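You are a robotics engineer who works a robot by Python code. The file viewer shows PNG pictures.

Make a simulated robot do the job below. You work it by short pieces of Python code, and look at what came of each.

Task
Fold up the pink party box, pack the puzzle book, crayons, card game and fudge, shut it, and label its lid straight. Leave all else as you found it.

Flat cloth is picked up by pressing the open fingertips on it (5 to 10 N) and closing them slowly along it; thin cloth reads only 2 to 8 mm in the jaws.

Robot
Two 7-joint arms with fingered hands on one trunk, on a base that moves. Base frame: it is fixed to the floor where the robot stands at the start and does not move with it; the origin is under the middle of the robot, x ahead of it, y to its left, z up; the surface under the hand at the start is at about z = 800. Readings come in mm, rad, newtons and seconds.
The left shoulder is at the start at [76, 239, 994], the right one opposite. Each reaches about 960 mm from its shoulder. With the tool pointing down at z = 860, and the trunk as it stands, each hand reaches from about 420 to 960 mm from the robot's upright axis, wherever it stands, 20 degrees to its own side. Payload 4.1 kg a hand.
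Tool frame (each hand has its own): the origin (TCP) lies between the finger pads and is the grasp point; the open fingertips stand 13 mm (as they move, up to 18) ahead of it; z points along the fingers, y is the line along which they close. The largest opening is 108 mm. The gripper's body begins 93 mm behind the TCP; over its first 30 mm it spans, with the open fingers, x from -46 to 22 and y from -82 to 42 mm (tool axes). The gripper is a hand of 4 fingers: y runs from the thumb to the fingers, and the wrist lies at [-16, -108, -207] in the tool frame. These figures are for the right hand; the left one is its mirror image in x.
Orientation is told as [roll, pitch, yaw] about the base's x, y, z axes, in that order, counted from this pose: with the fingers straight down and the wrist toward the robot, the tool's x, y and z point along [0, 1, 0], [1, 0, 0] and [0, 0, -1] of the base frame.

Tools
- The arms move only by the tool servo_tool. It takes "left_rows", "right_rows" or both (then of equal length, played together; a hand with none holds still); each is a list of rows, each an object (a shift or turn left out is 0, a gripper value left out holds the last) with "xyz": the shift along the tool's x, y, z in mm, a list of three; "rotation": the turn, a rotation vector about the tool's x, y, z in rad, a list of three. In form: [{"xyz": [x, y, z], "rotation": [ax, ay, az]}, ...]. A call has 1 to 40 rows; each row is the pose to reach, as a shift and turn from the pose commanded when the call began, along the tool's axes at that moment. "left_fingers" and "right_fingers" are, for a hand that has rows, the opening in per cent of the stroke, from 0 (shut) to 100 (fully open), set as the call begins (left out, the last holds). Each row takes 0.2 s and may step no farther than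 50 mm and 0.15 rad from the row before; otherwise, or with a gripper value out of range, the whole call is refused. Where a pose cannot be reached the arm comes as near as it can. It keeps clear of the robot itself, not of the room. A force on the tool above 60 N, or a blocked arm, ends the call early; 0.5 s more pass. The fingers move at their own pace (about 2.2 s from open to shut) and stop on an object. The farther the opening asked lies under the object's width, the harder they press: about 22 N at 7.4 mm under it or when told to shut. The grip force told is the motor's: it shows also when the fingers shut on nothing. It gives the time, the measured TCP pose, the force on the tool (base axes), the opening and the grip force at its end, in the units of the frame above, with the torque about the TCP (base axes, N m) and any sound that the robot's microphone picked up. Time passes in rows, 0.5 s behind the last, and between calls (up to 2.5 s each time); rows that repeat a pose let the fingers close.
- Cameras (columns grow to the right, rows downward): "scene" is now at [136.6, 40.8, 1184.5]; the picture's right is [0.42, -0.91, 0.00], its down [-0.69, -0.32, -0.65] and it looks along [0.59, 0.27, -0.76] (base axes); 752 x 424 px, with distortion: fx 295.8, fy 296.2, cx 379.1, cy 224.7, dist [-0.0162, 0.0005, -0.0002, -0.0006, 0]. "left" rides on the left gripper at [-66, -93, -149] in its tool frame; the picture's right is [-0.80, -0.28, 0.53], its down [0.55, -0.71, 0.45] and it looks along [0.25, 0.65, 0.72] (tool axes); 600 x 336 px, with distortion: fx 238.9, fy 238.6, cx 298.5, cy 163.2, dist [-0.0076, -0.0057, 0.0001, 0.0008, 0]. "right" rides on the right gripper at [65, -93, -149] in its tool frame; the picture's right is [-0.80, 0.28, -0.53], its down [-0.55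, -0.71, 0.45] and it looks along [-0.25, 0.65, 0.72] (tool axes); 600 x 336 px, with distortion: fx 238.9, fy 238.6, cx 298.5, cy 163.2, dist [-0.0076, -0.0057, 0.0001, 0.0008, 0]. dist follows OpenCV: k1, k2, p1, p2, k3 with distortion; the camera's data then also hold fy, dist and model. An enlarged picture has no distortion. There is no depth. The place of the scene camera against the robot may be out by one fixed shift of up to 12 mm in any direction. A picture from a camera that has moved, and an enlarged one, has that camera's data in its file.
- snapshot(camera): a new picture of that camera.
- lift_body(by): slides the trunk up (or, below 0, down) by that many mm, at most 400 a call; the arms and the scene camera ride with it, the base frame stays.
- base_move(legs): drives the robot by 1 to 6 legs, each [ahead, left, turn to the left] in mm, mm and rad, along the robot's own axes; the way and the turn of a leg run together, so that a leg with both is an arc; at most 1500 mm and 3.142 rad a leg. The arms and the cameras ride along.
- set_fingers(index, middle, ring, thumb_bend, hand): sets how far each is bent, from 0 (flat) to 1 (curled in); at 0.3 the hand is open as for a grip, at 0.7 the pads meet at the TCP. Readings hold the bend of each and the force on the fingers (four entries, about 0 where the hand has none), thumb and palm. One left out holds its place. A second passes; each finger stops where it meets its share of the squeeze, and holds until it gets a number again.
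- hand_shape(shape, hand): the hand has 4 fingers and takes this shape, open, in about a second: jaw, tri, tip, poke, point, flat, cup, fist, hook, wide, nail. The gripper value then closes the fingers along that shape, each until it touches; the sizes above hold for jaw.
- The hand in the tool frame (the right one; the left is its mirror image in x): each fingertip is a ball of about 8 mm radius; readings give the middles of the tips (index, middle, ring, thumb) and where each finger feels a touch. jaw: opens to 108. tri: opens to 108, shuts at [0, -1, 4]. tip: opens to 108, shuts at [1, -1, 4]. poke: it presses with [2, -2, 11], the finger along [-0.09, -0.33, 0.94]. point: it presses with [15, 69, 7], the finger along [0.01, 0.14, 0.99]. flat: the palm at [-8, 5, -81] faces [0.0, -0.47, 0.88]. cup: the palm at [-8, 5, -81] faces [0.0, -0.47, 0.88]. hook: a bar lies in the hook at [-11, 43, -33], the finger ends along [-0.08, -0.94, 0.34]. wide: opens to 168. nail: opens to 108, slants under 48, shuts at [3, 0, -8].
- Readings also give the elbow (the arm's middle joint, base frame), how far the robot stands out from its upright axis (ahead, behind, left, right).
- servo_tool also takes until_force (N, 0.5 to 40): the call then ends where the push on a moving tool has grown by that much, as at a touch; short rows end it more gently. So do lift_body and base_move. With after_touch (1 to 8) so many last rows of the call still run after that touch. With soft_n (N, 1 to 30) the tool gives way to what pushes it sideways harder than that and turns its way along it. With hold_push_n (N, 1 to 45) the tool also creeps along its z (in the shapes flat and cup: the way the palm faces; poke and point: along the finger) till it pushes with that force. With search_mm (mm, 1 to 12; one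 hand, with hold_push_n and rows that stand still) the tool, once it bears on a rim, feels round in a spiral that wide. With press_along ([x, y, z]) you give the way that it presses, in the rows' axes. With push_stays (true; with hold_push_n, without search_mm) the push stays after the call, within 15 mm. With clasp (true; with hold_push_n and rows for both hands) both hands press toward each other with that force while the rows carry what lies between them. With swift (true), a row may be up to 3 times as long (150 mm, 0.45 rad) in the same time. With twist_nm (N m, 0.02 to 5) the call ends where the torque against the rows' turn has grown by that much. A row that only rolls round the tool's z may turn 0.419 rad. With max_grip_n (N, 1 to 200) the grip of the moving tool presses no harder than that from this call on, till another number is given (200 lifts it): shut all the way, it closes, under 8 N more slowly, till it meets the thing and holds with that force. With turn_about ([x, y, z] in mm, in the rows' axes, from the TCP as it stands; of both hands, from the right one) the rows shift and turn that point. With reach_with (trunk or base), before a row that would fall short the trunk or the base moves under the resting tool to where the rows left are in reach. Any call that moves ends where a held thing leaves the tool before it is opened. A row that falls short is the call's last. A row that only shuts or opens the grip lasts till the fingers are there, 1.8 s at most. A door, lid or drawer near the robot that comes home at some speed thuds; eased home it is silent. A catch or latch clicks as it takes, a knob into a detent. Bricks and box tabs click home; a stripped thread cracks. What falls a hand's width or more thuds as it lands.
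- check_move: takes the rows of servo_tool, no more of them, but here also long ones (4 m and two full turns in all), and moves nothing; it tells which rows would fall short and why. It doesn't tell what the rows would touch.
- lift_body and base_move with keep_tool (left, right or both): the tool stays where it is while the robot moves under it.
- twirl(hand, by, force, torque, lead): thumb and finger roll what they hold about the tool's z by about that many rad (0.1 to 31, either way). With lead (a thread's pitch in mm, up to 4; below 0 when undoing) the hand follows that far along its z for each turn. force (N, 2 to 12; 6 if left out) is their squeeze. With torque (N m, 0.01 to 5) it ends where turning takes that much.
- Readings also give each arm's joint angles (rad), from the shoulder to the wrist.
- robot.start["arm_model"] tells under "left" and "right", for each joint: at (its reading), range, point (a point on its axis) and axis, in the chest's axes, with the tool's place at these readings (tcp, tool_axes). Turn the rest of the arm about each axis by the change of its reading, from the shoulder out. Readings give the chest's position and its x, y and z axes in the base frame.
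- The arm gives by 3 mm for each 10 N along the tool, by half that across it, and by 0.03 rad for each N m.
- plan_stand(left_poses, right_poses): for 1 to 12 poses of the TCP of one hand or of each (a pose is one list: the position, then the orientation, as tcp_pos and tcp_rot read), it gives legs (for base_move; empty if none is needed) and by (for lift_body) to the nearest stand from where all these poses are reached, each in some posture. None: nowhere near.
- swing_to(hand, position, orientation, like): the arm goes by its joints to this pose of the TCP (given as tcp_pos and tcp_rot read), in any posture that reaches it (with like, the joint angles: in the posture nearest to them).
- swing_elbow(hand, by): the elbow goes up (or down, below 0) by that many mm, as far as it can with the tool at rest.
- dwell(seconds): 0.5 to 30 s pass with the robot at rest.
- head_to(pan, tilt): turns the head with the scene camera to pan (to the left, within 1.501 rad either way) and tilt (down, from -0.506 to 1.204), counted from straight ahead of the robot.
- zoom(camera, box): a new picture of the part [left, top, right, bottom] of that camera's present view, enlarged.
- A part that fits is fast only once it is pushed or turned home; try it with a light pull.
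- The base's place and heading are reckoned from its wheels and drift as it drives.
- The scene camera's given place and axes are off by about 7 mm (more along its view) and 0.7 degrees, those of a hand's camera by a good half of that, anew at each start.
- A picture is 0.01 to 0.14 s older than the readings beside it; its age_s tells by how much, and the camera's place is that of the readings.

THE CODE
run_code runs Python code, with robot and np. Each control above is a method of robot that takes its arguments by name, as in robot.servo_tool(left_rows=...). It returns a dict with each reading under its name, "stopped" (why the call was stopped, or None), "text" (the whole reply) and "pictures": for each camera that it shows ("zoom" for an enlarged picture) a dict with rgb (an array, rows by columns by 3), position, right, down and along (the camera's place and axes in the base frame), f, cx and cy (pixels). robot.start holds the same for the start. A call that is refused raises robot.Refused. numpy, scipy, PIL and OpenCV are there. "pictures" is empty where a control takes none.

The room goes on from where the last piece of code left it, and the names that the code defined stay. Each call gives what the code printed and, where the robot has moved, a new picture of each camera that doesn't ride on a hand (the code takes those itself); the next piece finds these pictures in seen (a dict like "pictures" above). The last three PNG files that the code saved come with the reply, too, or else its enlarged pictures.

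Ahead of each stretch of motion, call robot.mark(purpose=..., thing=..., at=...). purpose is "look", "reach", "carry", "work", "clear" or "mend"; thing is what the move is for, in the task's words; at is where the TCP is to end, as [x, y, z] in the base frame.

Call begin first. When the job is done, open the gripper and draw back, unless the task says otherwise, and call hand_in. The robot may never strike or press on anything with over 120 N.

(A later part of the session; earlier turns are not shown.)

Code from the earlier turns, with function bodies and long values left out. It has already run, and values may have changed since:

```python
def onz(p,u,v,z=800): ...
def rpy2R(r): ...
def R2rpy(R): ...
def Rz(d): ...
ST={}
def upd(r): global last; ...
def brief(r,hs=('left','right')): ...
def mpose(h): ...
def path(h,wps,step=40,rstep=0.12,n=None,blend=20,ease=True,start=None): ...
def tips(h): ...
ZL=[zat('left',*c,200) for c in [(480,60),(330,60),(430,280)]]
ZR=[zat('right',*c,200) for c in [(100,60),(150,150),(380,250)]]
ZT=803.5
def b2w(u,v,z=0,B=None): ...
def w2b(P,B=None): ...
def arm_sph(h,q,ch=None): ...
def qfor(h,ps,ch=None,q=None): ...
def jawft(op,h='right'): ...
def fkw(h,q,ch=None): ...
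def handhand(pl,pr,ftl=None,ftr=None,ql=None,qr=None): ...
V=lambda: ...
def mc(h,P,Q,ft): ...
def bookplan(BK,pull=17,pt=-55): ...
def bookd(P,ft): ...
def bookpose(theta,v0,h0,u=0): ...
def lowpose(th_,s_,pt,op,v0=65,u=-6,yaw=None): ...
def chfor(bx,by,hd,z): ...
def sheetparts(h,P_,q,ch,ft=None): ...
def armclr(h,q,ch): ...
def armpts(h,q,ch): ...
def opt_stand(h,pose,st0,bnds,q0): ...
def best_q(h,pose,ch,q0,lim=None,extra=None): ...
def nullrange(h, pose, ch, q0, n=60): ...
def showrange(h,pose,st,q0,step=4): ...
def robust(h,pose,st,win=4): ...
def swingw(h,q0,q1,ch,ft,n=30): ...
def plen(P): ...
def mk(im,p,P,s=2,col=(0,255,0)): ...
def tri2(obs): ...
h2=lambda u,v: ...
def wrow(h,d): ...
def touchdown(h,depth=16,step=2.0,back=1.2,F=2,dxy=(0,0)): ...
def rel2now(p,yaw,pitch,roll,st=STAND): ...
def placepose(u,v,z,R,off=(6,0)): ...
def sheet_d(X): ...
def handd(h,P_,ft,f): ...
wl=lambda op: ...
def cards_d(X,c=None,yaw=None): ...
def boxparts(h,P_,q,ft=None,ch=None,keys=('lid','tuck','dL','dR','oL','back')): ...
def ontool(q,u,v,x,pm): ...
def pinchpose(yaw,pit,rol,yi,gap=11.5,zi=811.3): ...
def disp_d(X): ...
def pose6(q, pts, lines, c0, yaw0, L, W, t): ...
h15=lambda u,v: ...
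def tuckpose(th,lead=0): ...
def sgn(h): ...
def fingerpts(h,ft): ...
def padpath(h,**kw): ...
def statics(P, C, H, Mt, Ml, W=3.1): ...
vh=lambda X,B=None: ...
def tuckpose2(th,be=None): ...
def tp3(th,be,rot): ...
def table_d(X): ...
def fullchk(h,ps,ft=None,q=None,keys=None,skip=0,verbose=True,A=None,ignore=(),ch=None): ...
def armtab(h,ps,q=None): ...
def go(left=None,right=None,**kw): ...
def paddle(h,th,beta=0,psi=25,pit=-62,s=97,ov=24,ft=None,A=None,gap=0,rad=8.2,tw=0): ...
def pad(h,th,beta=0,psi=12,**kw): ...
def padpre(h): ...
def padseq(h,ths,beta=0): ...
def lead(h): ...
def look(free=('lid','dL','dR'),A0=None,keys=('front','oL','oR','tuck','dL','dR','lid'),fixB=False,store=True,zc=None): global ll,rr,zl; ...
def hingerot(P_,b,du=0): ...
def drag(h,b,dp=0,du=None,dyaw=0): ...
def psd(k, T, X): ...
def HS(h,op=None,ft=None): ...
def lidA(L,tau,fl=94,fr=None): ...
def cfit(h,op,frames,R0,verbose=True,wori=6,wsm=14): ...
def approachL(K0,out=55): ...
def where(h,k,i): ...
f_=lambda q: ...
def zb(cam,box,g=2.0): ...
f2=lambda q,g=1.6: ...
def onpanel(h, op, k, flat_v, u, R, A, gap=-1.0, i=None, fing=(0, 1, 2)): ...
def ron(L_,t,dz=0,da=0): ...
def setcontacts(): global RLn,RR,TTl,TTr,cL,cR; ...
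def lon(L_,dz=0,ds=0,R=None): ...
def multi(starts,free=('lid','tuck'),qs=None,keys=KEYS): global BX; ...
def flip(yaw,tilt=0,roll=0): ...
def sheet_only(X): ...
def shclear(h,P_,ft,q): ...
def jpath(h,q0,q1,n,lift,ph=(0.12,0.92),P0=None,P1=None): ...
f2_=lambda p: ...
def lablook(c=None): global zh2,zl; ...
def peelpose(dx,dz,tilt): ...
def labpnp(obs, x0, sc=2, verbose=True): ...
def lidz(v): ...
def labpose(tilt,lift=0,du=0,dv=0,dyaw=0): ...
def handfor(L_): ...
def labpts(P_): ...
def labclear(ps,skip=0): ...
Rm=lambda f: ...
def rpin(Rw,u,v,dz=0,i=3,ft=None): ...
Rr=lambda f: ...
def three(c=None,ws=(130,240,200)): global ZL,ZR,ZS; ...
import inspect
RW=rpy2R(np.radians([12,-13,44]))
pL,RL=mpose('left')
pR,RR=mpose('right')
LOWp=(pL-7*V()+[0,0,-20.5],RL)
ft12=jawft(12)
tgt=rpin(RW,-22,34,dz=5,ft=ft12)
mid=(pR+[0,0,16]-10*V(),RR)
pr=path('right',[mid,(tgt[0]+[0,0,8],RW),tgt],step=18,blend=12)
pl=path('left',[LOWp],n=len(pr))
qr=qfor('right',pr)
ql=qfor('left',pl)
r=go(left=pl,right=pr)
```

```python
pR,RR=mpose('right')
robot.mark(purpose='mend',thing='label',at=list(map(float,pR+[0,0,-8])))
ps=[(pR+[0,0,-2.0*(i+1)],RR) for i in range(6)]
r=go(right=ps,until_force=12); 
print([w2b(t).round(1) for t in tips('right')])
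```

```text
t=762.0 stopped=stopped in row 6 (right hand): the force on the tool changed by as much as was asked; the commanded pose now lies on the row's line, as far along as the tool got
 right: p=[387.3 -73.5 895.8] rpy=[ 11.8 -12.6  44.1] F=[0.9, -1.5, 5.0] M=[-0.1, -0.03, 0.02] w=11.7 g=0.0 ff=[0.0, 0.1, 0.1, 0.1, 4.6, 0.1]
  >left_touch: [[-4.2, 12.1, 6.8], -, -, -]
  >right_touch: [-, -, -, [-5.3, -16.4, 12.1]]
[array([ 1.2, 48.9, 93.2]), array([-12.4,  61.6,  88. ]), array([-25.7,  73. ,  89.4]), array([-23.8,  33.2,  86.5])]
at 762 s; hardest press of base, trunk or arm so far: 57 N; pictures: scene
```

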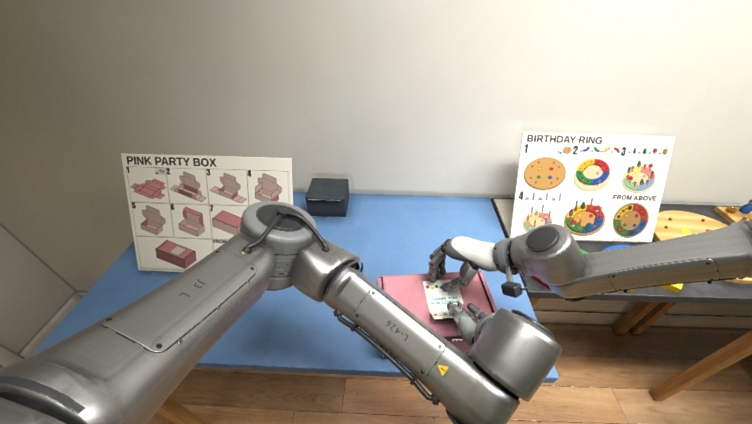

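```python
pR,RR=mpose('right')
r=upd(robot.servo_tool(right_rows=[wrow('right',[0,0,-3]),wrow('right',[0,0,-6])])); brief(r,('right',))
pL,RL=mpose('left')
ps=[(pL-3.0*(i+1)*V(),RL) for i in range(7)]
c=fullchk('left',ps,ft=jawft(14,'left'))
if c>0 and r['right_contact_force'][2]>8:
    robot.mark(purpose='mend',thing='label',at=list(map(float,ps[-1][0])))
    r=go(left=ps,until_force=8,okstop=True); brief(r)
    print([w2b(t).round(1) for t in tips('left')])
    three(b2w(-20,-20,90),(200,240,200))
```

```text
t=762.9 stopped=None
 right: p=[387.  -73.9 895.4] rpy=[ 11.6 -12.6  44.1] F=[-1.8, -3.2, 16.6] M=[-0.29, 0.15, -0.03] w=11.6 g=0.1 ff=[0.1, 0.1, 0.0, 0.0, 17.3, 0.0]
  >right_touch: [-, -, -, [-6.2, -16.2, 12.2]]
   left 7 err 0.0 mg 0.2 [(3, 'front', 'index', 6), (4, 'lid', 'index', 0), (4, 'tuck', 'index', 3), (44, 'dR', 'ring', 1), (45, 'iR', 'ring', 2)] q [ 1.32  0.08 -1.64  2.08  0.57 -1.77 -0.12]
t=765.3 stopped=None
 left: p=[280.2 -94.9 911.5] rpy=[ 50.6  48.5 -99.7] F=[0.5, -0.1, 0.2] M=[0.02, -0.01, 0.0] w=17.7 g=0.0 ff=[0.0, 0.1, 0.1, 0.1, 0.1, 0.1]
  >right_touch: [-, -, -, [-5.9, -16.5, 11.4]]
t=765.3 stopped=None
 left: p=[280.2 -94.9 911.5] rpy=[ 50.6  48.5 -99.7] F=[0.5, -0.1, 0.2] M=[0.02, -0.01, 0.0] w=17.7 g=0.0 ff=[0.0, 0.1, 0.1, 0.1, 0.1, 0.1]
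 right: p=[387.4 -73.3 895.4] rpy=[ 11.6 -12.5  44.1] F=[-2.6, -3.6, 17.0] M=[-0.24, 0.18, 0.0] w=12.7 g=0.0 ff=[0.1, 0.0, 0.0, 0.1, 17.3, 0.0]
  >right_touch: [-, -, -, [-5.9, -16.5, 11.4]]
[array([-29.9, -67.1,  90.8]), array([-42.4, -60. ,  98.8]), array([-56.9, -54.3, 110.1]), array([-16. , -59.5, 118.8])]
at 765 s; hardest press of base, trunk or arm so far: 57 N; pictures: scene, z.png, r.png, l.png
```

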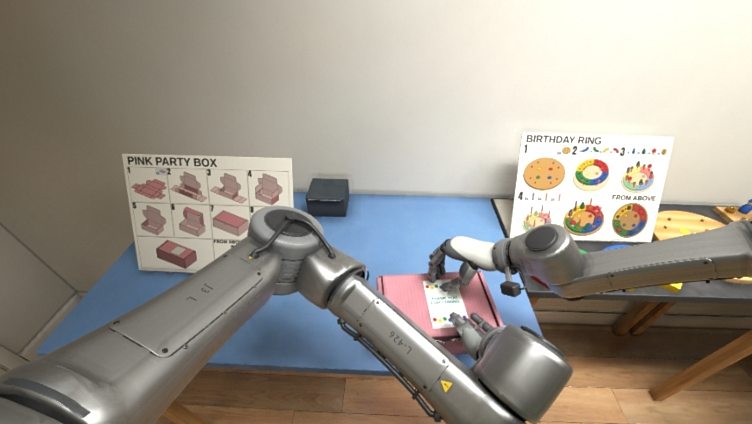

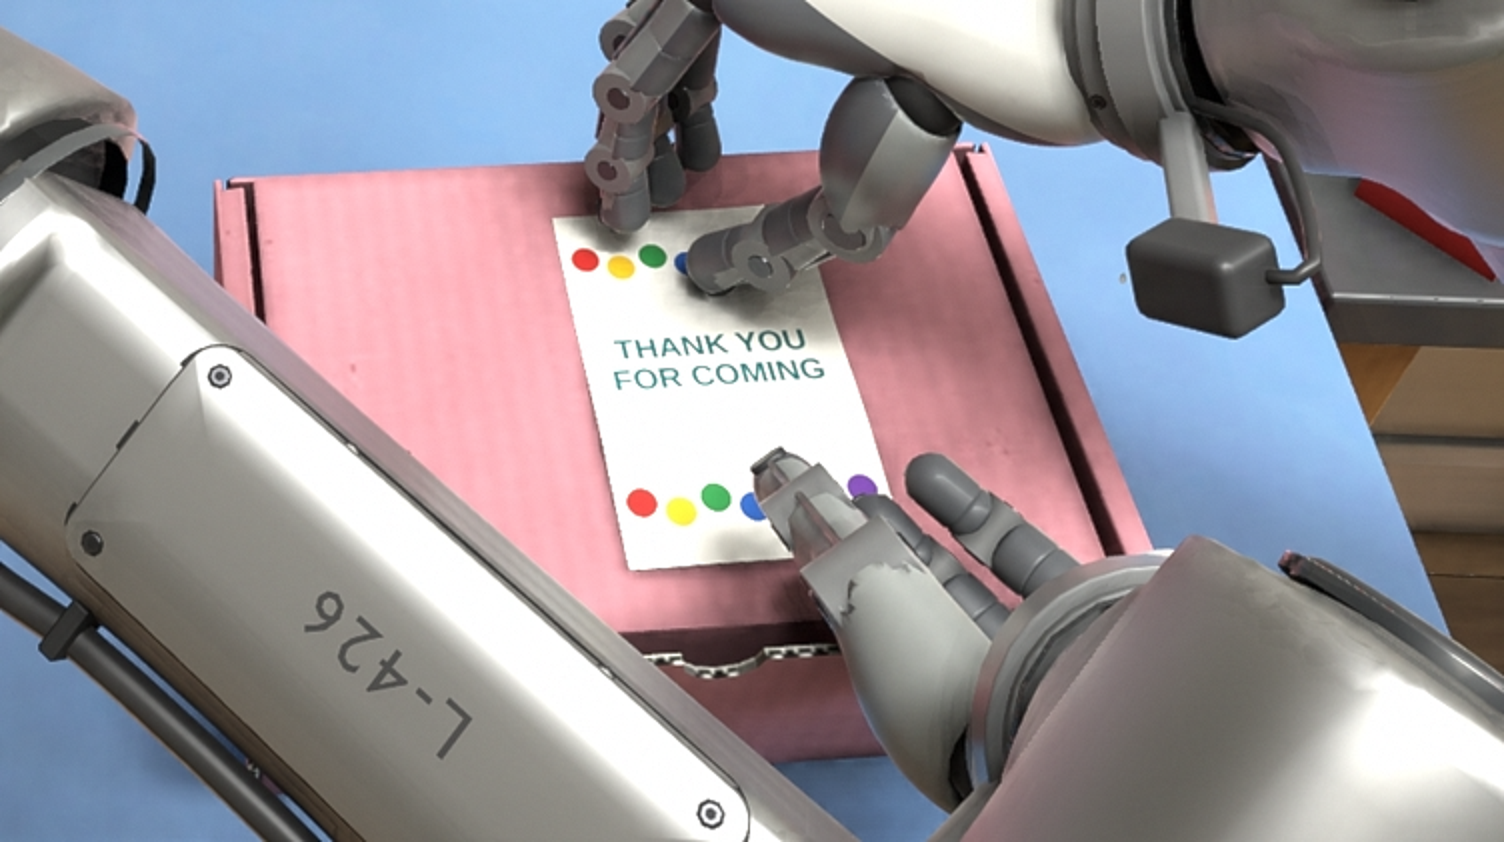

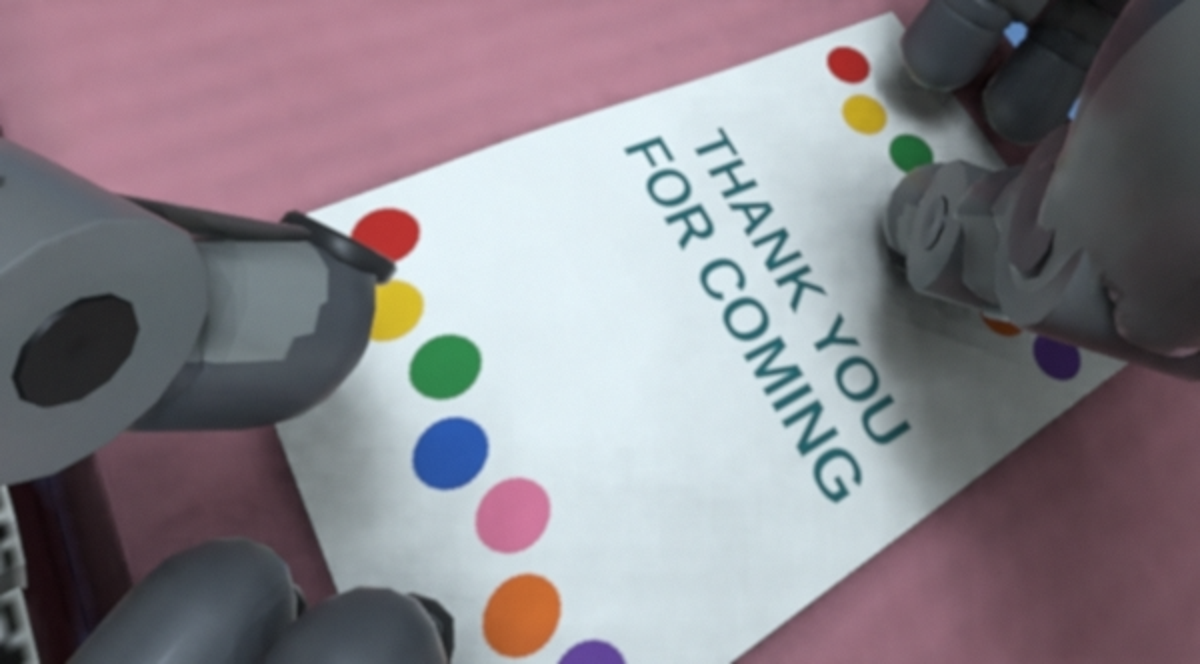

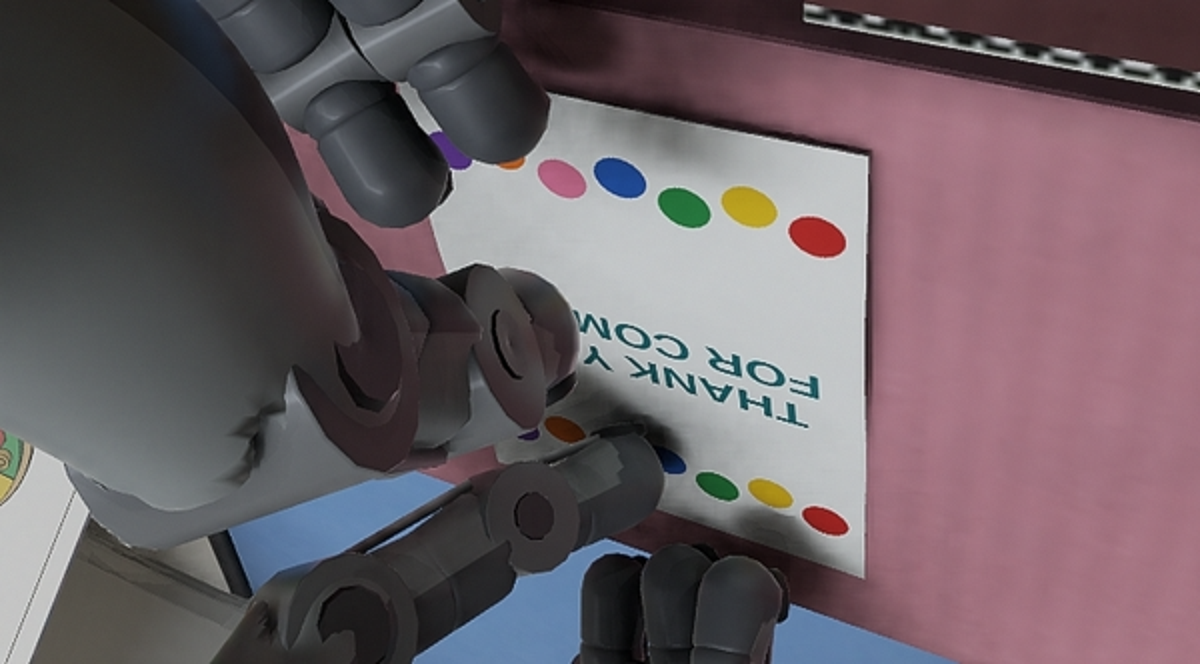

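```python
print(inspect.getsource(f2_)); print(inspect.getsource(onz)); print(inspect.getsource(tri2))
print({k:ST[k] for k in ST if 'elbow' in k or 'chest' in k or 'joint' in k})
print(ST['right_fingertips'])
print([ (n,np.round(p).tolist(),r_) for p,r_,n in arm_sph('left',np.array(ST['left_joints'] if 'left_joints' in ST else ST['left_joint_angles']))])
```

```text
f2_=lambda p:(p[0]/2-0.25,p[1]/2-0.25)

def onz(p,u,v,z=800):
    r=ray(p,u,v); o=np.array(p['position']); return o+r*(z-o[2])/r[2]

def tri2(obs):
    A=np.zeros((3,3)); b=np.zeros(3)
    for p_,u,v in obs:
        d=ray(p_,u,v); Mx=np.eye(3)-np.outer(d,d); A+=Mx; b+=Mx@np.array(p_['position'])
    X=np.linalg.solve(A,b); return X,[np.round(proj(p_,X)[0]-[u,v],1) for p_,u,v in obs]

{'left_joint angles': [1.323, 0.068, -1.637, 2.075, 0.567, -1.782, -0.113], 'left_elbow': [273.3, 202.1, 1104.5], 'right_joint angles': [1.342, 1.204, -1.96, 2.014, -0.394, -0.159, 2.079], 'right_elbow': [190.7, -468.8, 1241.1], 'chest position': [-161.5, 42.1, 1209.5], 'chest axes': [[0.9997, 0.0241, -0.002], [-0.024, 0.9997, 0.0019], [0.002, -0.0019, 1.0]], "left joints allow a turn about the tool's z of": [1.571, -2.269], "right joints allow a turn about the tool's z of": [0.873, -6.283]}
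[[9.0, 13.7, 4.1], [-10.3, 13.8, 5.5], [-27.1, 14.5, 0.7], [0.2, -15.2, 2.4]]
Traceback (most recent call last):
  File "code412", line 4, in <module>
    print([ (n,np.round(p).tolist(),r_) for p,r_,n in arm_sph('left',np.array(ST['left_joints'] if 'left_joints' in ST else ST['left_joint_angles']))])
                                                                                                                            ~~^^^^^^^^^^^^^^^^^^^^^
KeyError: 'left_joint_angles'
at 765 s; hardest press of base, trunk or arm so far: 57 N; pictures: none, as the robot has not moved
```

```python
ql0=np.array(ST['left_joint angles']); qr0=np.array(ST['right_joint angles'])
print([ (n,np.round(p).tolist(),r_) for p,r_,n in arm_sph('left',ql0)])
zl_=ZT+76.5
for nm_,P_,pts in (('scene',ZS,[(553,218),(629,570)]),('left',ZL,[(869,153),(864,577)]),('right',ZR,[(892,12)])):
    print(nm_,[w2b(onz(P_,*f2_(p),z=zl_)).round(1) for p in pts])
X1=tri2([(ZS,*f2_((553,218))),(ZL,*f2_((864,577))),(ZR,*f2_((892,12)))]); X2=tri2([(ZS,*f2_((629,570))),(ZL,*f2_((869,153)))])
print(w2b(X1[0]).round(1),X1[1],w2b(X2[0]).round(1),X2[1])
print([round(lidz(v),1) for v in(-60,-36,2,40,70)])
```

```text
[('upper', [29.0, 262.0, 1193.0], 58), ('upper', [57.0, 255.0, 1183.0], 58), ('upper', [84.0, 248.0, 1173.0], 58), ('upper', [112.0, 241.0, 1163.0], 58), ('upper', [139.0, 234.0, 1153.0], 58), ('upper', [166.0, 227.0, 1144.0], 58), ('upper', [194.0, 220.0, 1134.0], 58), ('upper', [221.0, 213.0, 1124.0], 58), ('upper', [249.0, 206.0, 1114.0], 58), ('upper', [276.0, 199.0, 1104.0], 58), ('fore', [276.0, 199.0, 1104.0], 55), ('fore', [265.0, 175.0, 1098.0], 55), ('fore', [254.0, 150.0, 1092.0], 55), ('fore', [242.0, 126.0, 1085.0], 55), ('fore', [231.0, 102.0, 1079.0], 55), ('fore', [231.0, 102.0, 1079.0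], 45), ('fore', [213.0, 81.0, 1076.0], 45), ('fore', [195.0, 60.0, 1072.0], 45), ('fore', [176.0, 38.0, 1069.0], 45), ('fore', [158.0, 17.0, 1066.0], 45), ('fore', [140.0, -4.0, 1062.0], 45), ('fore', [122.0, -25.0, 1059.0], 45), ('fore', [104.0, -46.0, 1056.0], 45), ('fore', [86.0, -67.0, 1052.0], 45), ('wr', [86.0, -67.0, 1052.0], 45), ('wr', [99.0, -80.0, 1064.0], 45), ('wr', [111.0, -93.0, 1076.0], 45), ('wr', [124.0, -106.0, 1088.0], 45)]
scene [array([18.8, 59.8, 76.5]), array([ 18. , -55.7,  76.5])]
left [array([ 17.7, -59.1,  76.5]), array([19.1, 57.2, 76.5])]
right [array([18.6, 60.5, 76.5])]
[18.8 60.9 75.2] [array([-0.4, -0.2]), array([-0.2,  1.4]), array([-0.7,  1.5])] [ 16.6 -52.7  70.9] [array([ 0.2, -0. ]), array([0.5, 0. ])]
[np.float64(75.9), np.float64(76.0), np.float64(76.3), np.float64(76.6), np.float64(76.8)]
at 765 s; hardest press of base, trunk or arm so far: 57 N; pictures: none, as the robot has not moved
```

```python
pL,RL=mpose('left'); pR,RR=mpose('right')
for yaw_,P_ in ((30,(300,180,1010)),(40,(310,200,1010)),(45,(330,190,1020))):
    wl=[(pL+[0,8,35],Rz(np.radians(3))@RL),(np.array(P_,float),Rz(np.radians(yaw_))@RL)]
    pl=path('left',wl,step=35,blend=25)
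    fts=[jawft(min(100,14+9*(i+1)),'left') for i in range(len(pl))]
    print(yaw_); fullchk('left',pl,ft=fts); fullchk('left',pl,ft=jawft(14,'left'))
    ql=qfor('left',pl)
    print([handhand(a,(pR,RR),f,ft12,c[0],qr0)[0] for a,c,f in zip(pl,ql,fts)], armtab('left',pl)[-1])
FT=np.array(ST['right_fingertips'])
DAB=[(5.7,40),(5.7,2),(5.7,-36),(-19.7,-36),(-19.7,2),(-45,40),(-45,2),(-45,-36)]
ps=[rpin(RW,u,v,dz=3,ft=FT) for u,v in DAB]
fullchk('right',ps,ft=FT); print([k[0].round(2) for k in qfor('right',ps)]); print(armtab('right',ps))
```

```text
30
   left 11 err 0.432 mg 0.0 [(21, 'front', 'index', 0), (23, 'lid', 'index', 0), (23, 'tuck', 'index', 0), (54, 'dL', 'index_tip', 5), (54, 'iL', 'index_tip', 5)] q [ 1.16  0.69 -1.11  2.48  1.12 -1.98 -0.38]
   left 11 err 0.432 mg 0.0 [(24, 'front', 'index', 0), (26, 'lid', 'index', 0), (26, 'tuck', 'index', 0), (64, 'dR', 'ring', 0), (65, 'iR', 'ring', 0)] q [ 1.16  0.69 -1.11  2.48  1.12 -1.98 -0.38]
[35.4, 29.1, 30.4, 41.9, 62.2, 88.9, 114.3, 131.8, 149.8, 167.4, 185.8] 277
40
   left 12 err 0.425 mg 0.0 [(20, 'front', 'index', 0), (22, 'lid', 'index', 0), (22, 'tuck', 'index', 0), (50, 'iL', 'index_tip', 6), (50, 'oL', 'index_tip', 6)] q [ 1.07  0.74 -1.    2.48  1.1  -1.98 -0.51]
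   left 12 err 0.425 mg 0.0 [(24, 'front', 'index', 0), (25, 'lid', 'index', 0), (25, 'tuck', 'index', 0), (63, 'dR', 'ring', 0), (64, 'iR', 'ring', 0)] q [ 1.07  0.74 -1.    2.48  1.1  -1.98 -0.51]
[35.6, 29.1, 29.5, 39.0, 57.7, 82.1, 106.3, 124.3, 142.0, 161.0, 180.3, 199.4] 255
45
   left 12 err 0.32 mg 0.0 [(20, 'front', 'index', 0), (22, 'lid', 'index', 0), (22, 'tuck', 'index', 0), (56, 'iL', 'index_tip', 6), (57, 'dL', 'index_tip', 6)] q [ 1.04  0.71 -0.97  2.48  0.98 -1.98 -0.58]
   left 12 err 0.32 mg 0.0 [(24, 'front', 'index', 0), (25, 'lid', 'index', 0), (25, 'tuck', 'index', 0), (63, 'dR', 'ring', 0), (64, 'iR', 'ring', 0)] q [ 1.04  0.71 -0.97  2.48  0.98 -1.98 -0.58]
[35.5, 28.1, 26.1, 33.1, 49.8, 73.6, 95.2, 111.6, 129.0, 147.8, 167.2, 185.5] 241
   right 8 err 0.0 mg 0.26 [(3, 'lid', 'thumb_tip', 7), (5, 'back', 'ring_tip', 0), (29, 'tuck', 'thumb_tip', 7), (38, 'front', 'thumb_tip', 7), (55, 'dR', 'ring_tip', 7)] q [ 1.27  1.34 -1.98  2.18 -0.51 -0.22  2.09]
[array([ 1.38,  1.13, -1.98,  2.  , -0.36, -0.21,  2.1 ]), array([ 1.38,  1.16, -2.02,  2.12, -0.39, -0.29,  2.09]), array([ 1.36,  1.2 , -2.07,  2.22, -0.43, -0.38,  2.08]), array([ 1.33,  1.27, -2.03,  2.2 , -0.47, -0.3 ,  2.08]), array([ 1.34,  1.23, -1.99,  2.1 , -0.44, -0.22,  2.1 ]), array([ 1.29,  1.24, -1.9 ,  1.96, -0.44, -0.08,  2.1 ]), array([ 1.29,  1.29, -1.94,  2.08, -0.48, -0.15,  2.1 ]), array([ 1.27,  1.34, -1.98,  2.18, -0.51, -0.22,  2.09])]
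[172, 171, 171, 171, 171, 172, 171, 171]
at 765 s; hardest press of base, trunk or arm so far: 57 N; pictures: none, as the robot has not moved
```

```python
for j in range(7):
    q=ql0.copy(); q[j]+=0.2; p_,R_=fkw('left',q)[:2]; print(j,(p_-fkw('left',ql0)[0]).round(0))
print([ (j['range']) for j in robot.start['arm_model']['left']['joints']] if isinstance(robot.start['arm_model']['left'],dict) and 'joints' in robot.start['arm_model']['left'] else robot.start['arm_model']['left'])
```

```text
0 [ 31. -22.  74.]
1 [78. 89.  6.]
2 [ 16. -32.  64.]
3 [-67.  -3.  16.]
4 [-23.  24. -29.]
5 [-23. -37. -16.]
6 [-6.  2. -5.]
{'at': [0.2995, 1.62403, 0.3728, 2.11377, 1.58284, -1.57865, 0.63844], 'range': [[-1.15192, 2.96706], [-0.40143, 2.56563], [-2.56563, 2.56563], [0.03491, 2.51327], [-2.86234, 2.86234], [-2.00713, 2.00713], [-3.00197, 3.00197]], 'point': [[66.4, 163.5, 0.9], [72.8, 236.8, 2.0], [81.1, 351.1, 9.6], [125.0, 614.8, 46.7], [206.7, 577.0, 110.4], [379.8, 495.1, 244.4], [413.2, 495.3, 200.7]], 'axis': [[0.0011, -0.9547, -0.2976], [0.9545, -0.0878, 0.2851], [-0.0718, -0.9952, -0.0661], [0.6174, 0.0077, -0.7866], [-0.6337, 0.5974, -0.4915], [-0.4736, -0.8019, -0.3643], [-0.6067, -0.0028, 0.7949]], 'slides': [False, False, False, False, False, False, False], 'tcp': [489.3, 479.6, 38.1], 'tool_axes': [[-0.0003, 1.0, 0.0033], [1.0, 0.0003, 0.0061], [0.0061, 0.0033, -1.0]]}
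at 765 s; hardest press of base, trunk or arm so far: 57 N; pictures: none, as the robot has not moved
```

```python
p0,R0,_=fkw('left',ql0); print(p0-pL)
def jpose(q):
    p,R,_=fkw('left',q); return (p+(pL-p0),R@R0.T@RL)
for dq in ([0.10,0.65,0,0,0,0.2,0],[0.0,0.75,0,0.05,0,0.2,0],[-0.1,0.8,0,0.1,0,0.3,0],[0.0,0.9,0,0.1,0,0.3,0]):
    dq=np.array(dq); qa=ql0+np.array([0.09,0.0,0,0.03,0,0.03,0])
    Q=[qa]+[qa+(ql0+dq-qa)*t for t in np.linspace(0.1,1,10)]
    wl=[jpose(q) for q in Q]
    pl=path('left',wl,step=40,blend=15)
    fts=[jawft(min(100,14+9*(i+1)),'left') for i in range(len(pl))]
    print(dq,pl[-1][0].round(0),np.degrees(R2rpy(pl[-1][1])).round(0)); fullchk('left',pl,ft=fts)
    ql=qfor('left',pl)
    print([handhand(a,(pR,RR),f,ft12,c[0],qr0)[0] for a,c,f in zip(pl,ql,fts)], min(armtab('left',pl)))
    print([p.round(0).tolist() for p,R in pl])
```

```text
[-1.57 -0.15  0.94]
[0.1  0.65 0.   0.   0.   0.2  0.  ] [492. 178. 994.] [ 66.  47. -62.]
   left 12 err 0.0 mg 0.21 [(22, 'front', 'index', 0), (23, 'lid', 'index', 0), (23, 'tuck', 'index', 0), (31, 'back', 'index_tip', 5), (49, 'dL', 'index', 7)] q [ 1.33  0.71 -1.53  2.06  0.52 -1.63 -0.2 ]
[36.5, 18.8, 0.2, -4.9, -5.8, -15.3, 6.8, 28.7, 54.8, 83.2, 110.2, 135.8] 231
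[[283.0, -107.0, 935.0], [302.0, -95.0, 943.0], [326.0, -75.0, 945.0], [351.0, -50.0, 948.0], [376.0, -23.0, 952.0], [401.0, 8.0, 957.0], [423.0, 40.0, 963.0], [443.0, 72.0, 969.0], [459.0, 101.0, 975.0], [472.0, 129.0, 982.0], [483.0, 154.0, 988.0], [492.0, 178.0, 994.0]]
[0.   0.75 0.   0.05 0.   0.2  0.  ] [468. 240. 952.] [ 60.  49. -62.]
   left 14 err 0.0 mg 0.21 [(7, 'back', 'index_tip', 7), (7, 'lid', 'index_tip', 7), (13, 'dL', 'index_tip', 7), (14, 'oL', 'index', 8), (16, 'iL', 'index_tip', 7)] q [ 1.25  0.81 -1.55  2.11  0.54 -1.62 -0.18]
[37.6, 22.3, 6.9, 1.8, -0.7, -8.4, 5.1, 30.1, 51.7, 78.1, 105.3, 131.2, 156.5, 179.9] 219
[[283.0, -106.0, 934.0], [299.0, -96.0, 941.0], [319.0, -75.0, 940.0], [339.0, -52.0, 940.0], [360.0, -25.0, 939.0], [380.0, 4.0, 939.0], [399.0, 36.0, 940.0], [417.0, 69.0, 941.0], [431.0, 102.0, 942.0], [443.0, 134.0, 944.0], [452.0, 163.0, 946.0], [459.0, 190.0, 948.0], [464.0, 216.0, 950.0], [468.0, 240.0, 952.0]]
[-0.1  0.8  0.   0.1  0.   0.3  0. ] [433. 250. 897.] [ 48.  48. -72.]
   left 13 err 0.0 mg 0.21 [(-10, 'dL', 'index', 7), (-10, 'iL', 'index', 7), (-10, 'lid', 'index', 6), (-9, 'oL', 'index_tip', 7), (-8, 'back', 'middle_tip', 7)] q [ 1.15  0.86 -1.55  2.17  0.55 -1.51 -0.17]
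[36.7, 20.9, 9.9, 4.6, 3.2, 5.3, 26.0, 53.7, 78.0, 105.6, 133.3, 159.9, 184.3] 198
[[283.0, -107.0, 935.0], [301.0, -92.0, 938.0], [320.0, -68.0, 934.0], [340.0, -41.0, 929.0], [359.0, -11.0, 924.0], [378.0, 24.0, 919.0], [394.0, 60.0, 914.0], [407.0, 96.0, 909.0], [417.0, 132.0, 905.0], [423.0, 165.0, 902.0], [428.0, 196.0, 900.0], [431.0, 224.0, 899.0], [433.0, 250.0, 897.0]]
[0.  0.9 0.  0.1 0.  0.3 0. ] [470. 292. 964.] [ 59.  47. -61.]
   left 15 err 0.0 mg 0.21 [(10, 'lid', 'index_tip', 6), (11, 'back', 'index_tip', 7), (12, 'room', 'middle_tip', 14), (14, 'dL', 'index_tip', 7), (16, 'iL', 'index_tip', 7)] q [ 1.22  0.95 -1.51  2.16  0.54 -1.53 -0.2 ]
[37.1, 20.7, 6.1, 1.7, 2.0, -5.9, 11.0, 38.8, 64.0, 94.4, 126.0, 156.0, 183.7, 209.7, 234.9] 224
[[283.0, -106.0, 934.0], [300.0, -94.0, 941.0], [320.0, -73.0, 941.0], [341.0, -49.0, 940.0], [362.0, -22.0, 940.0], [382.0, 9.0, 940.0], [402.0, 42.0, 941.0], [419.0, 77.0, 943.0], [433.0, 112.0, 945.0], [445.0, 147.0, 948.0], [454.0, 180.0, 951.0], [460.0, 211.0, 954.0], [465.0, 240.0, 957.0], [468.0, 266.0, 961.0], [470.0, 292.0, 964.0]]
at 765 s; hardest press of base, trunk or arm so far: 57 N; pictures: none, as the robot has not moved
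```

```python
for dqm,dq in (([0.12,0.25,0,0.22,0,0.05,0],[0.1,0.75,0,0.28,0,0.15,0]),([0.15,0.25,0,0.25,0,0.05,0],[0.12,0.85,0,0.28,0,0.2,0]),([0.15,0.25,0,0.25,0.1,0.1,0],[0.15,0.85,0,0.28,0.3,0.3,0])):
    dq=np.array(dq); qa=ql0+np.array([0.07,0.03,0,0.06,0,0.02,0]); qm=ql0+np.array(dqm)
    Q=[qa]+[qa+(qm-qa)*t for t in (0.5,1)]+[qm+(ql0+dq-qm)*t for t in np.linspace(0.15,1,7)]
    wl=[jpose(q) for q in Q]
    pl=path('left',wl,step=40,blend=15)
    fts=[jawft(min(100,14+9*(i+1)),'left') for i in range(len(pl))]
    print(dq,pl[-1][0].round(0),np.degrees(R2rpy(pl[-1][1])).round(0)); fullchk('left',pl,ft=fts)
    ql=qfor('left',pl)
    print([handhand(a,(pR,RR),f,ft12,c[0],qr0)[0] for a,c,f in zip(pl,ql,fts)], min(armtab('left',pl)))
    print([p.round(0).tolist() for p,R in pl])
    print('room end',fullchk('left',pl,ft=fts,keys=('lid',),skip=len(pl)-1))
```

```text
[0.1  0.75 0.   0.28 0.   0.15 0.  ] [ 420.  183. 1008.] [ 62.  48. -72.]
   left 11 err 0.0 mg 0.14 [(23, 'front', 'index', 0), (24, 'lid', 'index', 0), (24, 'tuck', 'index', 0), (57, 'dL', 'index_tip', 6), (57, 'iL', 'index_tip', 6)] q [ 1.31  0.8  -1.52  2.34  0.54 -1.69 -0.21]
[36.6, 23.1, 15.0, 20.9, 32.3, 37.6, 58.1, 82.7, 107.7, 127.5, 147.0] 240
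[[285.0, -93.0, 936.0], [297.0, -73.0, 950.0], [310.0, -49.0, 962.0], [324.0, -20.0, 974.0], [346.0, 10.0, 979.0], [365.0, 42.0, 983.0], [382.0, 75.0, 989.0], [395.0, 105.0, 994.0], [406.0, 134.0, 999.0], [414.0, 159.0, 1004.0], [420.0, 183.0, 1008.0]]
   left 11 err 0.0 mg 0.14 [(114, 'lid', 'index', 10), (141, 'room', 'index_tip', 10), (148, 'table', 'index_tip', 10)] q [ 1.31  0.8  -1.52  2.34  0.54 -1.69 -0.21]
room end 114
[0.12 0.85 0.   0.28 0.   0.2  0.  ] [ 436.  221. 1027.] [ 64.  46. -67.]
   left 12 err 0.0 mg 0.14 [(25, 'front', 'index', 0), (25, 'lid', 'index', 0), (25, 'tuck', 'index', 0), (60, 'dR', 'ring', 0), (61, 'iR', 'ring', 0)] q [ 1.3   0.9  -1.48  2.34  0.54 -1.66 -0.22]
[36.2, 22.5, 14.1, 20.4, 34.7, 38.5, 59.4, 87.0, 114.4, 138.3, 161.1, 183.9] 241
[[285.0, -93.0, 938.0], [296.0, -73.0, 955.0], [307.0, -49.0, 972.0], [321.0, -22.0, 988.0], [344.0, 8.0, 991.0], [366.0, 40.0, 996.0], [385.0, 74.0, 1001.0], [401.0, 107.0, 1006.0], [414.0, 139.0, 1012.0], [423.0, 168.0, 1017.0], [431.0, 195.0, 1022.0], [436.0, 221.0, 1027.0]]
   left 12 err 0.0 mg 0.14 [(107, 'room', 'index_tip', 11), (155, 'lid', 'index', 11), (167, 'table', 'index_tip', 11)] q [ 1.3   0.9  -1.48  2.34  0.54 -1.66 -0.22]
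room end 107
[0.15 0.85 0.   0.28 0.3  0.3  0.  ] [398. 219. 981.] [ 40.  49. -83.]
   left 12 err 0.0 mg 0.14 [(22, 'front', 'index', 0), (23, 'lid', 'index', 0), (23, 'tuck', 'index', 0), (35, 'iL', 'index_tip', 6), (36, 'dL', 'index_tip', 6)] q [ 1.25  0.88 -1.38  2.34  0.83 -1.65 -0.25]
[37.6, 27.9, 26.2, 33.3, 47.4, 52.3, 65.4, 88.9, 115.0, 135.2, 155.1, 176.2] 239
[[284.0, -93.0, 935.0], [291.0, -71.0, 947.0], [297.0, -45.0, 957.0], [308.0, -16.0, 965.0], [327.0, 13.0, 965.0], [345.0, 45.0, 966.0], [361.0, 78.0, 967.0], [373.0, 111.0, 970.0], [383.0, 142.0, 972.0], [390.0, 170.0, 975.0], [395.0, 195.0, 978.0], [398.0, 219.0, 981.0]]
   left 12 err 0.0 mg 0.14 [(120, 'table', 'index_tip', 11), (122, 'lid', 'ring', 11), (125, 'room', 'middle_tip', 11)] q [ 1.25  0.88 -1.38  2.34  0.83 -1.65 -0.25]
room end 120
at 765 s; hardest press of base, trunk or arm so far: 57 N; pictures: none, as the robot has not moved
```

```python
robot.mark(purpose='clear',thing='label',at=list(map(float,pl[-1][0])))
r=go(left=pl,lf=100)
three(b2w(-20,0,77),(260,240,260))
```

```text
t=768.3 stopped=None
 left: p=[401.  220.9 979.1] rpy=[ 40.3  48.5 -83.6] F=[-0.1, -0.3, 0.2] M=[-0.01, -0.01, -0.01] w=102.9 g=0.0 ff=[0.1, 0.1, 0.1, 0.0, 0.1, 0.1]
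  >right_touch: [-, -, -, [-6.4, -16.9, 11.9]]
at 768 s; hardest press of base, trunk or arm so far: 57 N; pictures: scene, z.png, r.png, l.png
```

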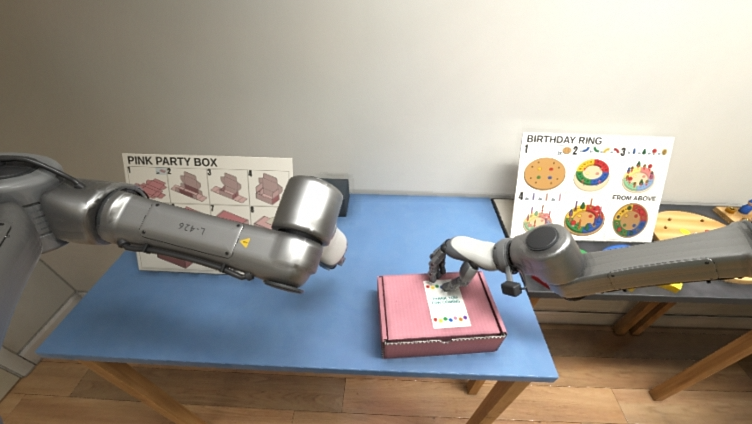

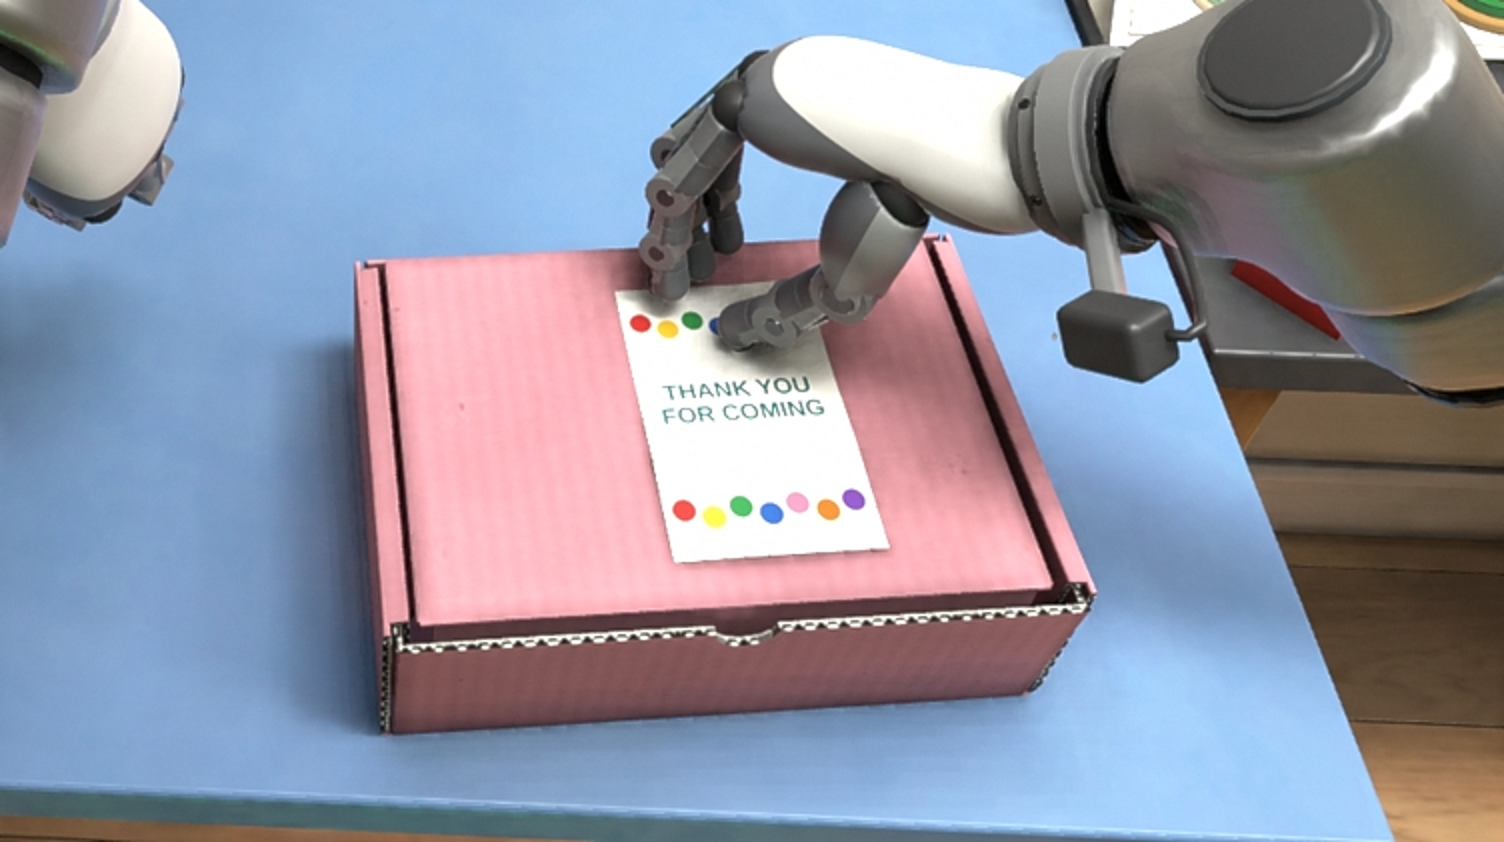

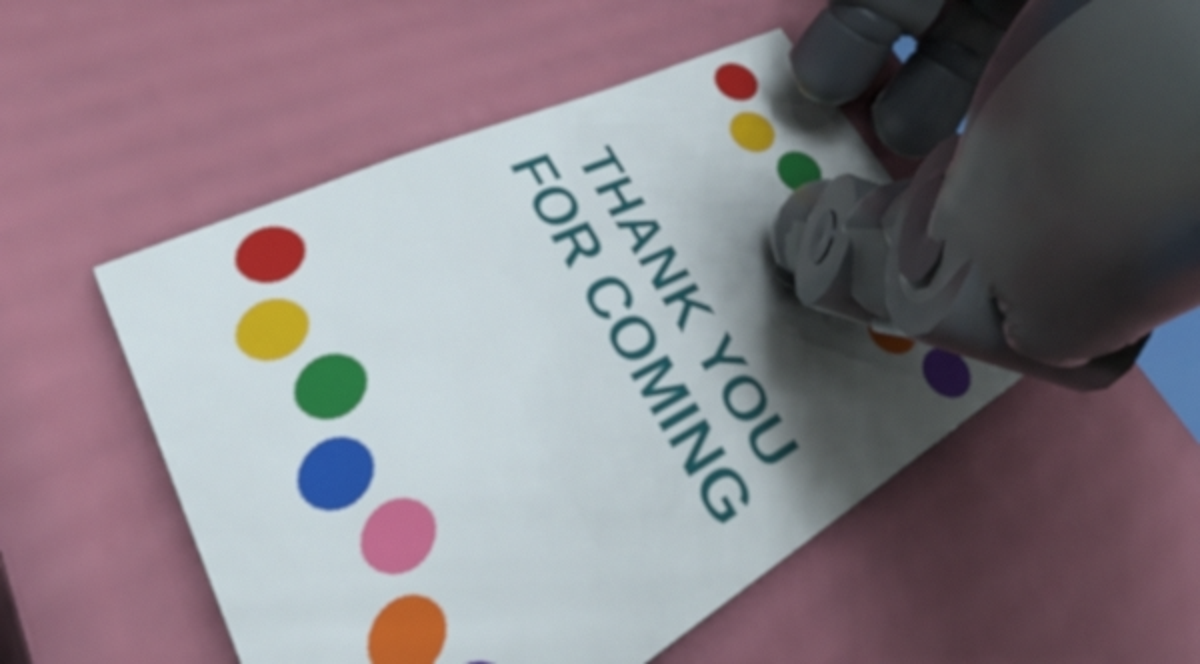

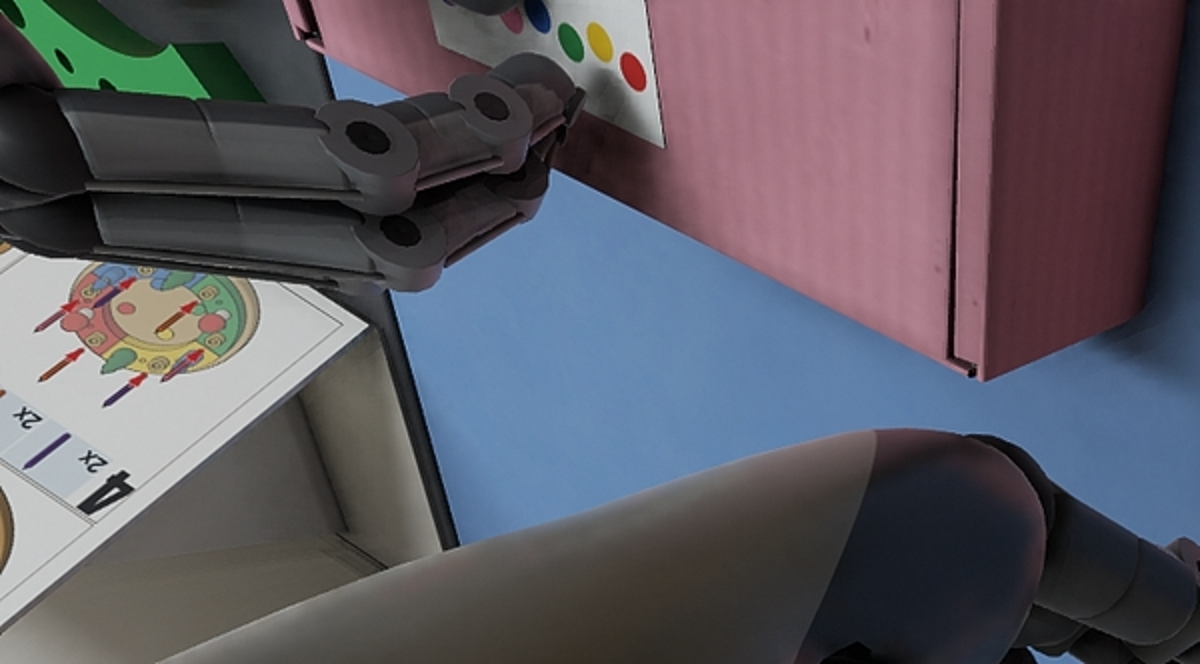

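```python
pR,RR=mpose('right')
CMD=(pR+[0,0,-8.0],RW)
def crow(C,P): return {'xyz':(C[1].T@(P[0]-C[0])).round(2).tolist(),'rotation':[0,0,0]}
def dab(u,v,dzp=-4.5):
    global CMD
    hov=rpin(RW,u,v,dz=10,ft=FT); prs=rpin(RW,u,v,dz=dzp,ft=FT)
    a=CMD[0].copy(); a[2]=hov[0][2]-1
    m=(a+hov[0])/2+[0,0,2]
    ps=[(a,RW),(m,RW),(hov[0]-[0,0,1],RW),(prs[0]+[0,0,4],RW),prs]
    robot.mark(purpose='work',thing='label',at=list(map(float,prs[0])))
    r=upd(robot.servo_tool(right_rows=[crow(CMD,P) for P in ps])); CMD=prs
    print((u,v),r['stopped'],'F',r['right_contact_force'],'ff',r['right_finger forces'],'thumb',w2b(tips('right')[3]).round(1))
    return r
for u,v in DAB[:5]:
    r=dab(u,v)
    if r['stopped'] or not 4<r['right_contact_force'][2]<22: break
three(b2w(-20,0,77),(260,240,260))
```

```text
(5.7, 40) None F [-2.2, -4.2, 12.6] ff [0.0, 0.0, 0.0, 0.1, 12.9, 0.0] thumb [ 6.3 39.3 86. ]
(5.7, 2) None F [-1.8, -3.9, 11.0] ff [0.1, 0.1, 0.0, 0.0, 10.5, 0.0] thumb [ 9.2  2.9 84.4]
(5.7, -36) None F [-1.6, -2.2, 9.2] ff [0.0, 0.0, 0.1, 0.0, 9.3, 0.0] thumb [ 11.  -36.1  83.8]
(-19.7, -36) None F [-3.7, -1.4, 11.3] ff [0.0, 0.1, 0.0, 0.0, 11.4, 0.0] thumb [-15.6 -36.4  83.4]
(-19.7, 2) None F [-1.5, -3.6, 9.8] ff [0.0, 0.1, 0.0, 0.0, 10.5, 0.0] thumb [-16.    2.6  85. ]
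at 776 s; hardest press of base, trunk or arm so far: 57 N; pictures: scene, z.png, r.png, l.png
```

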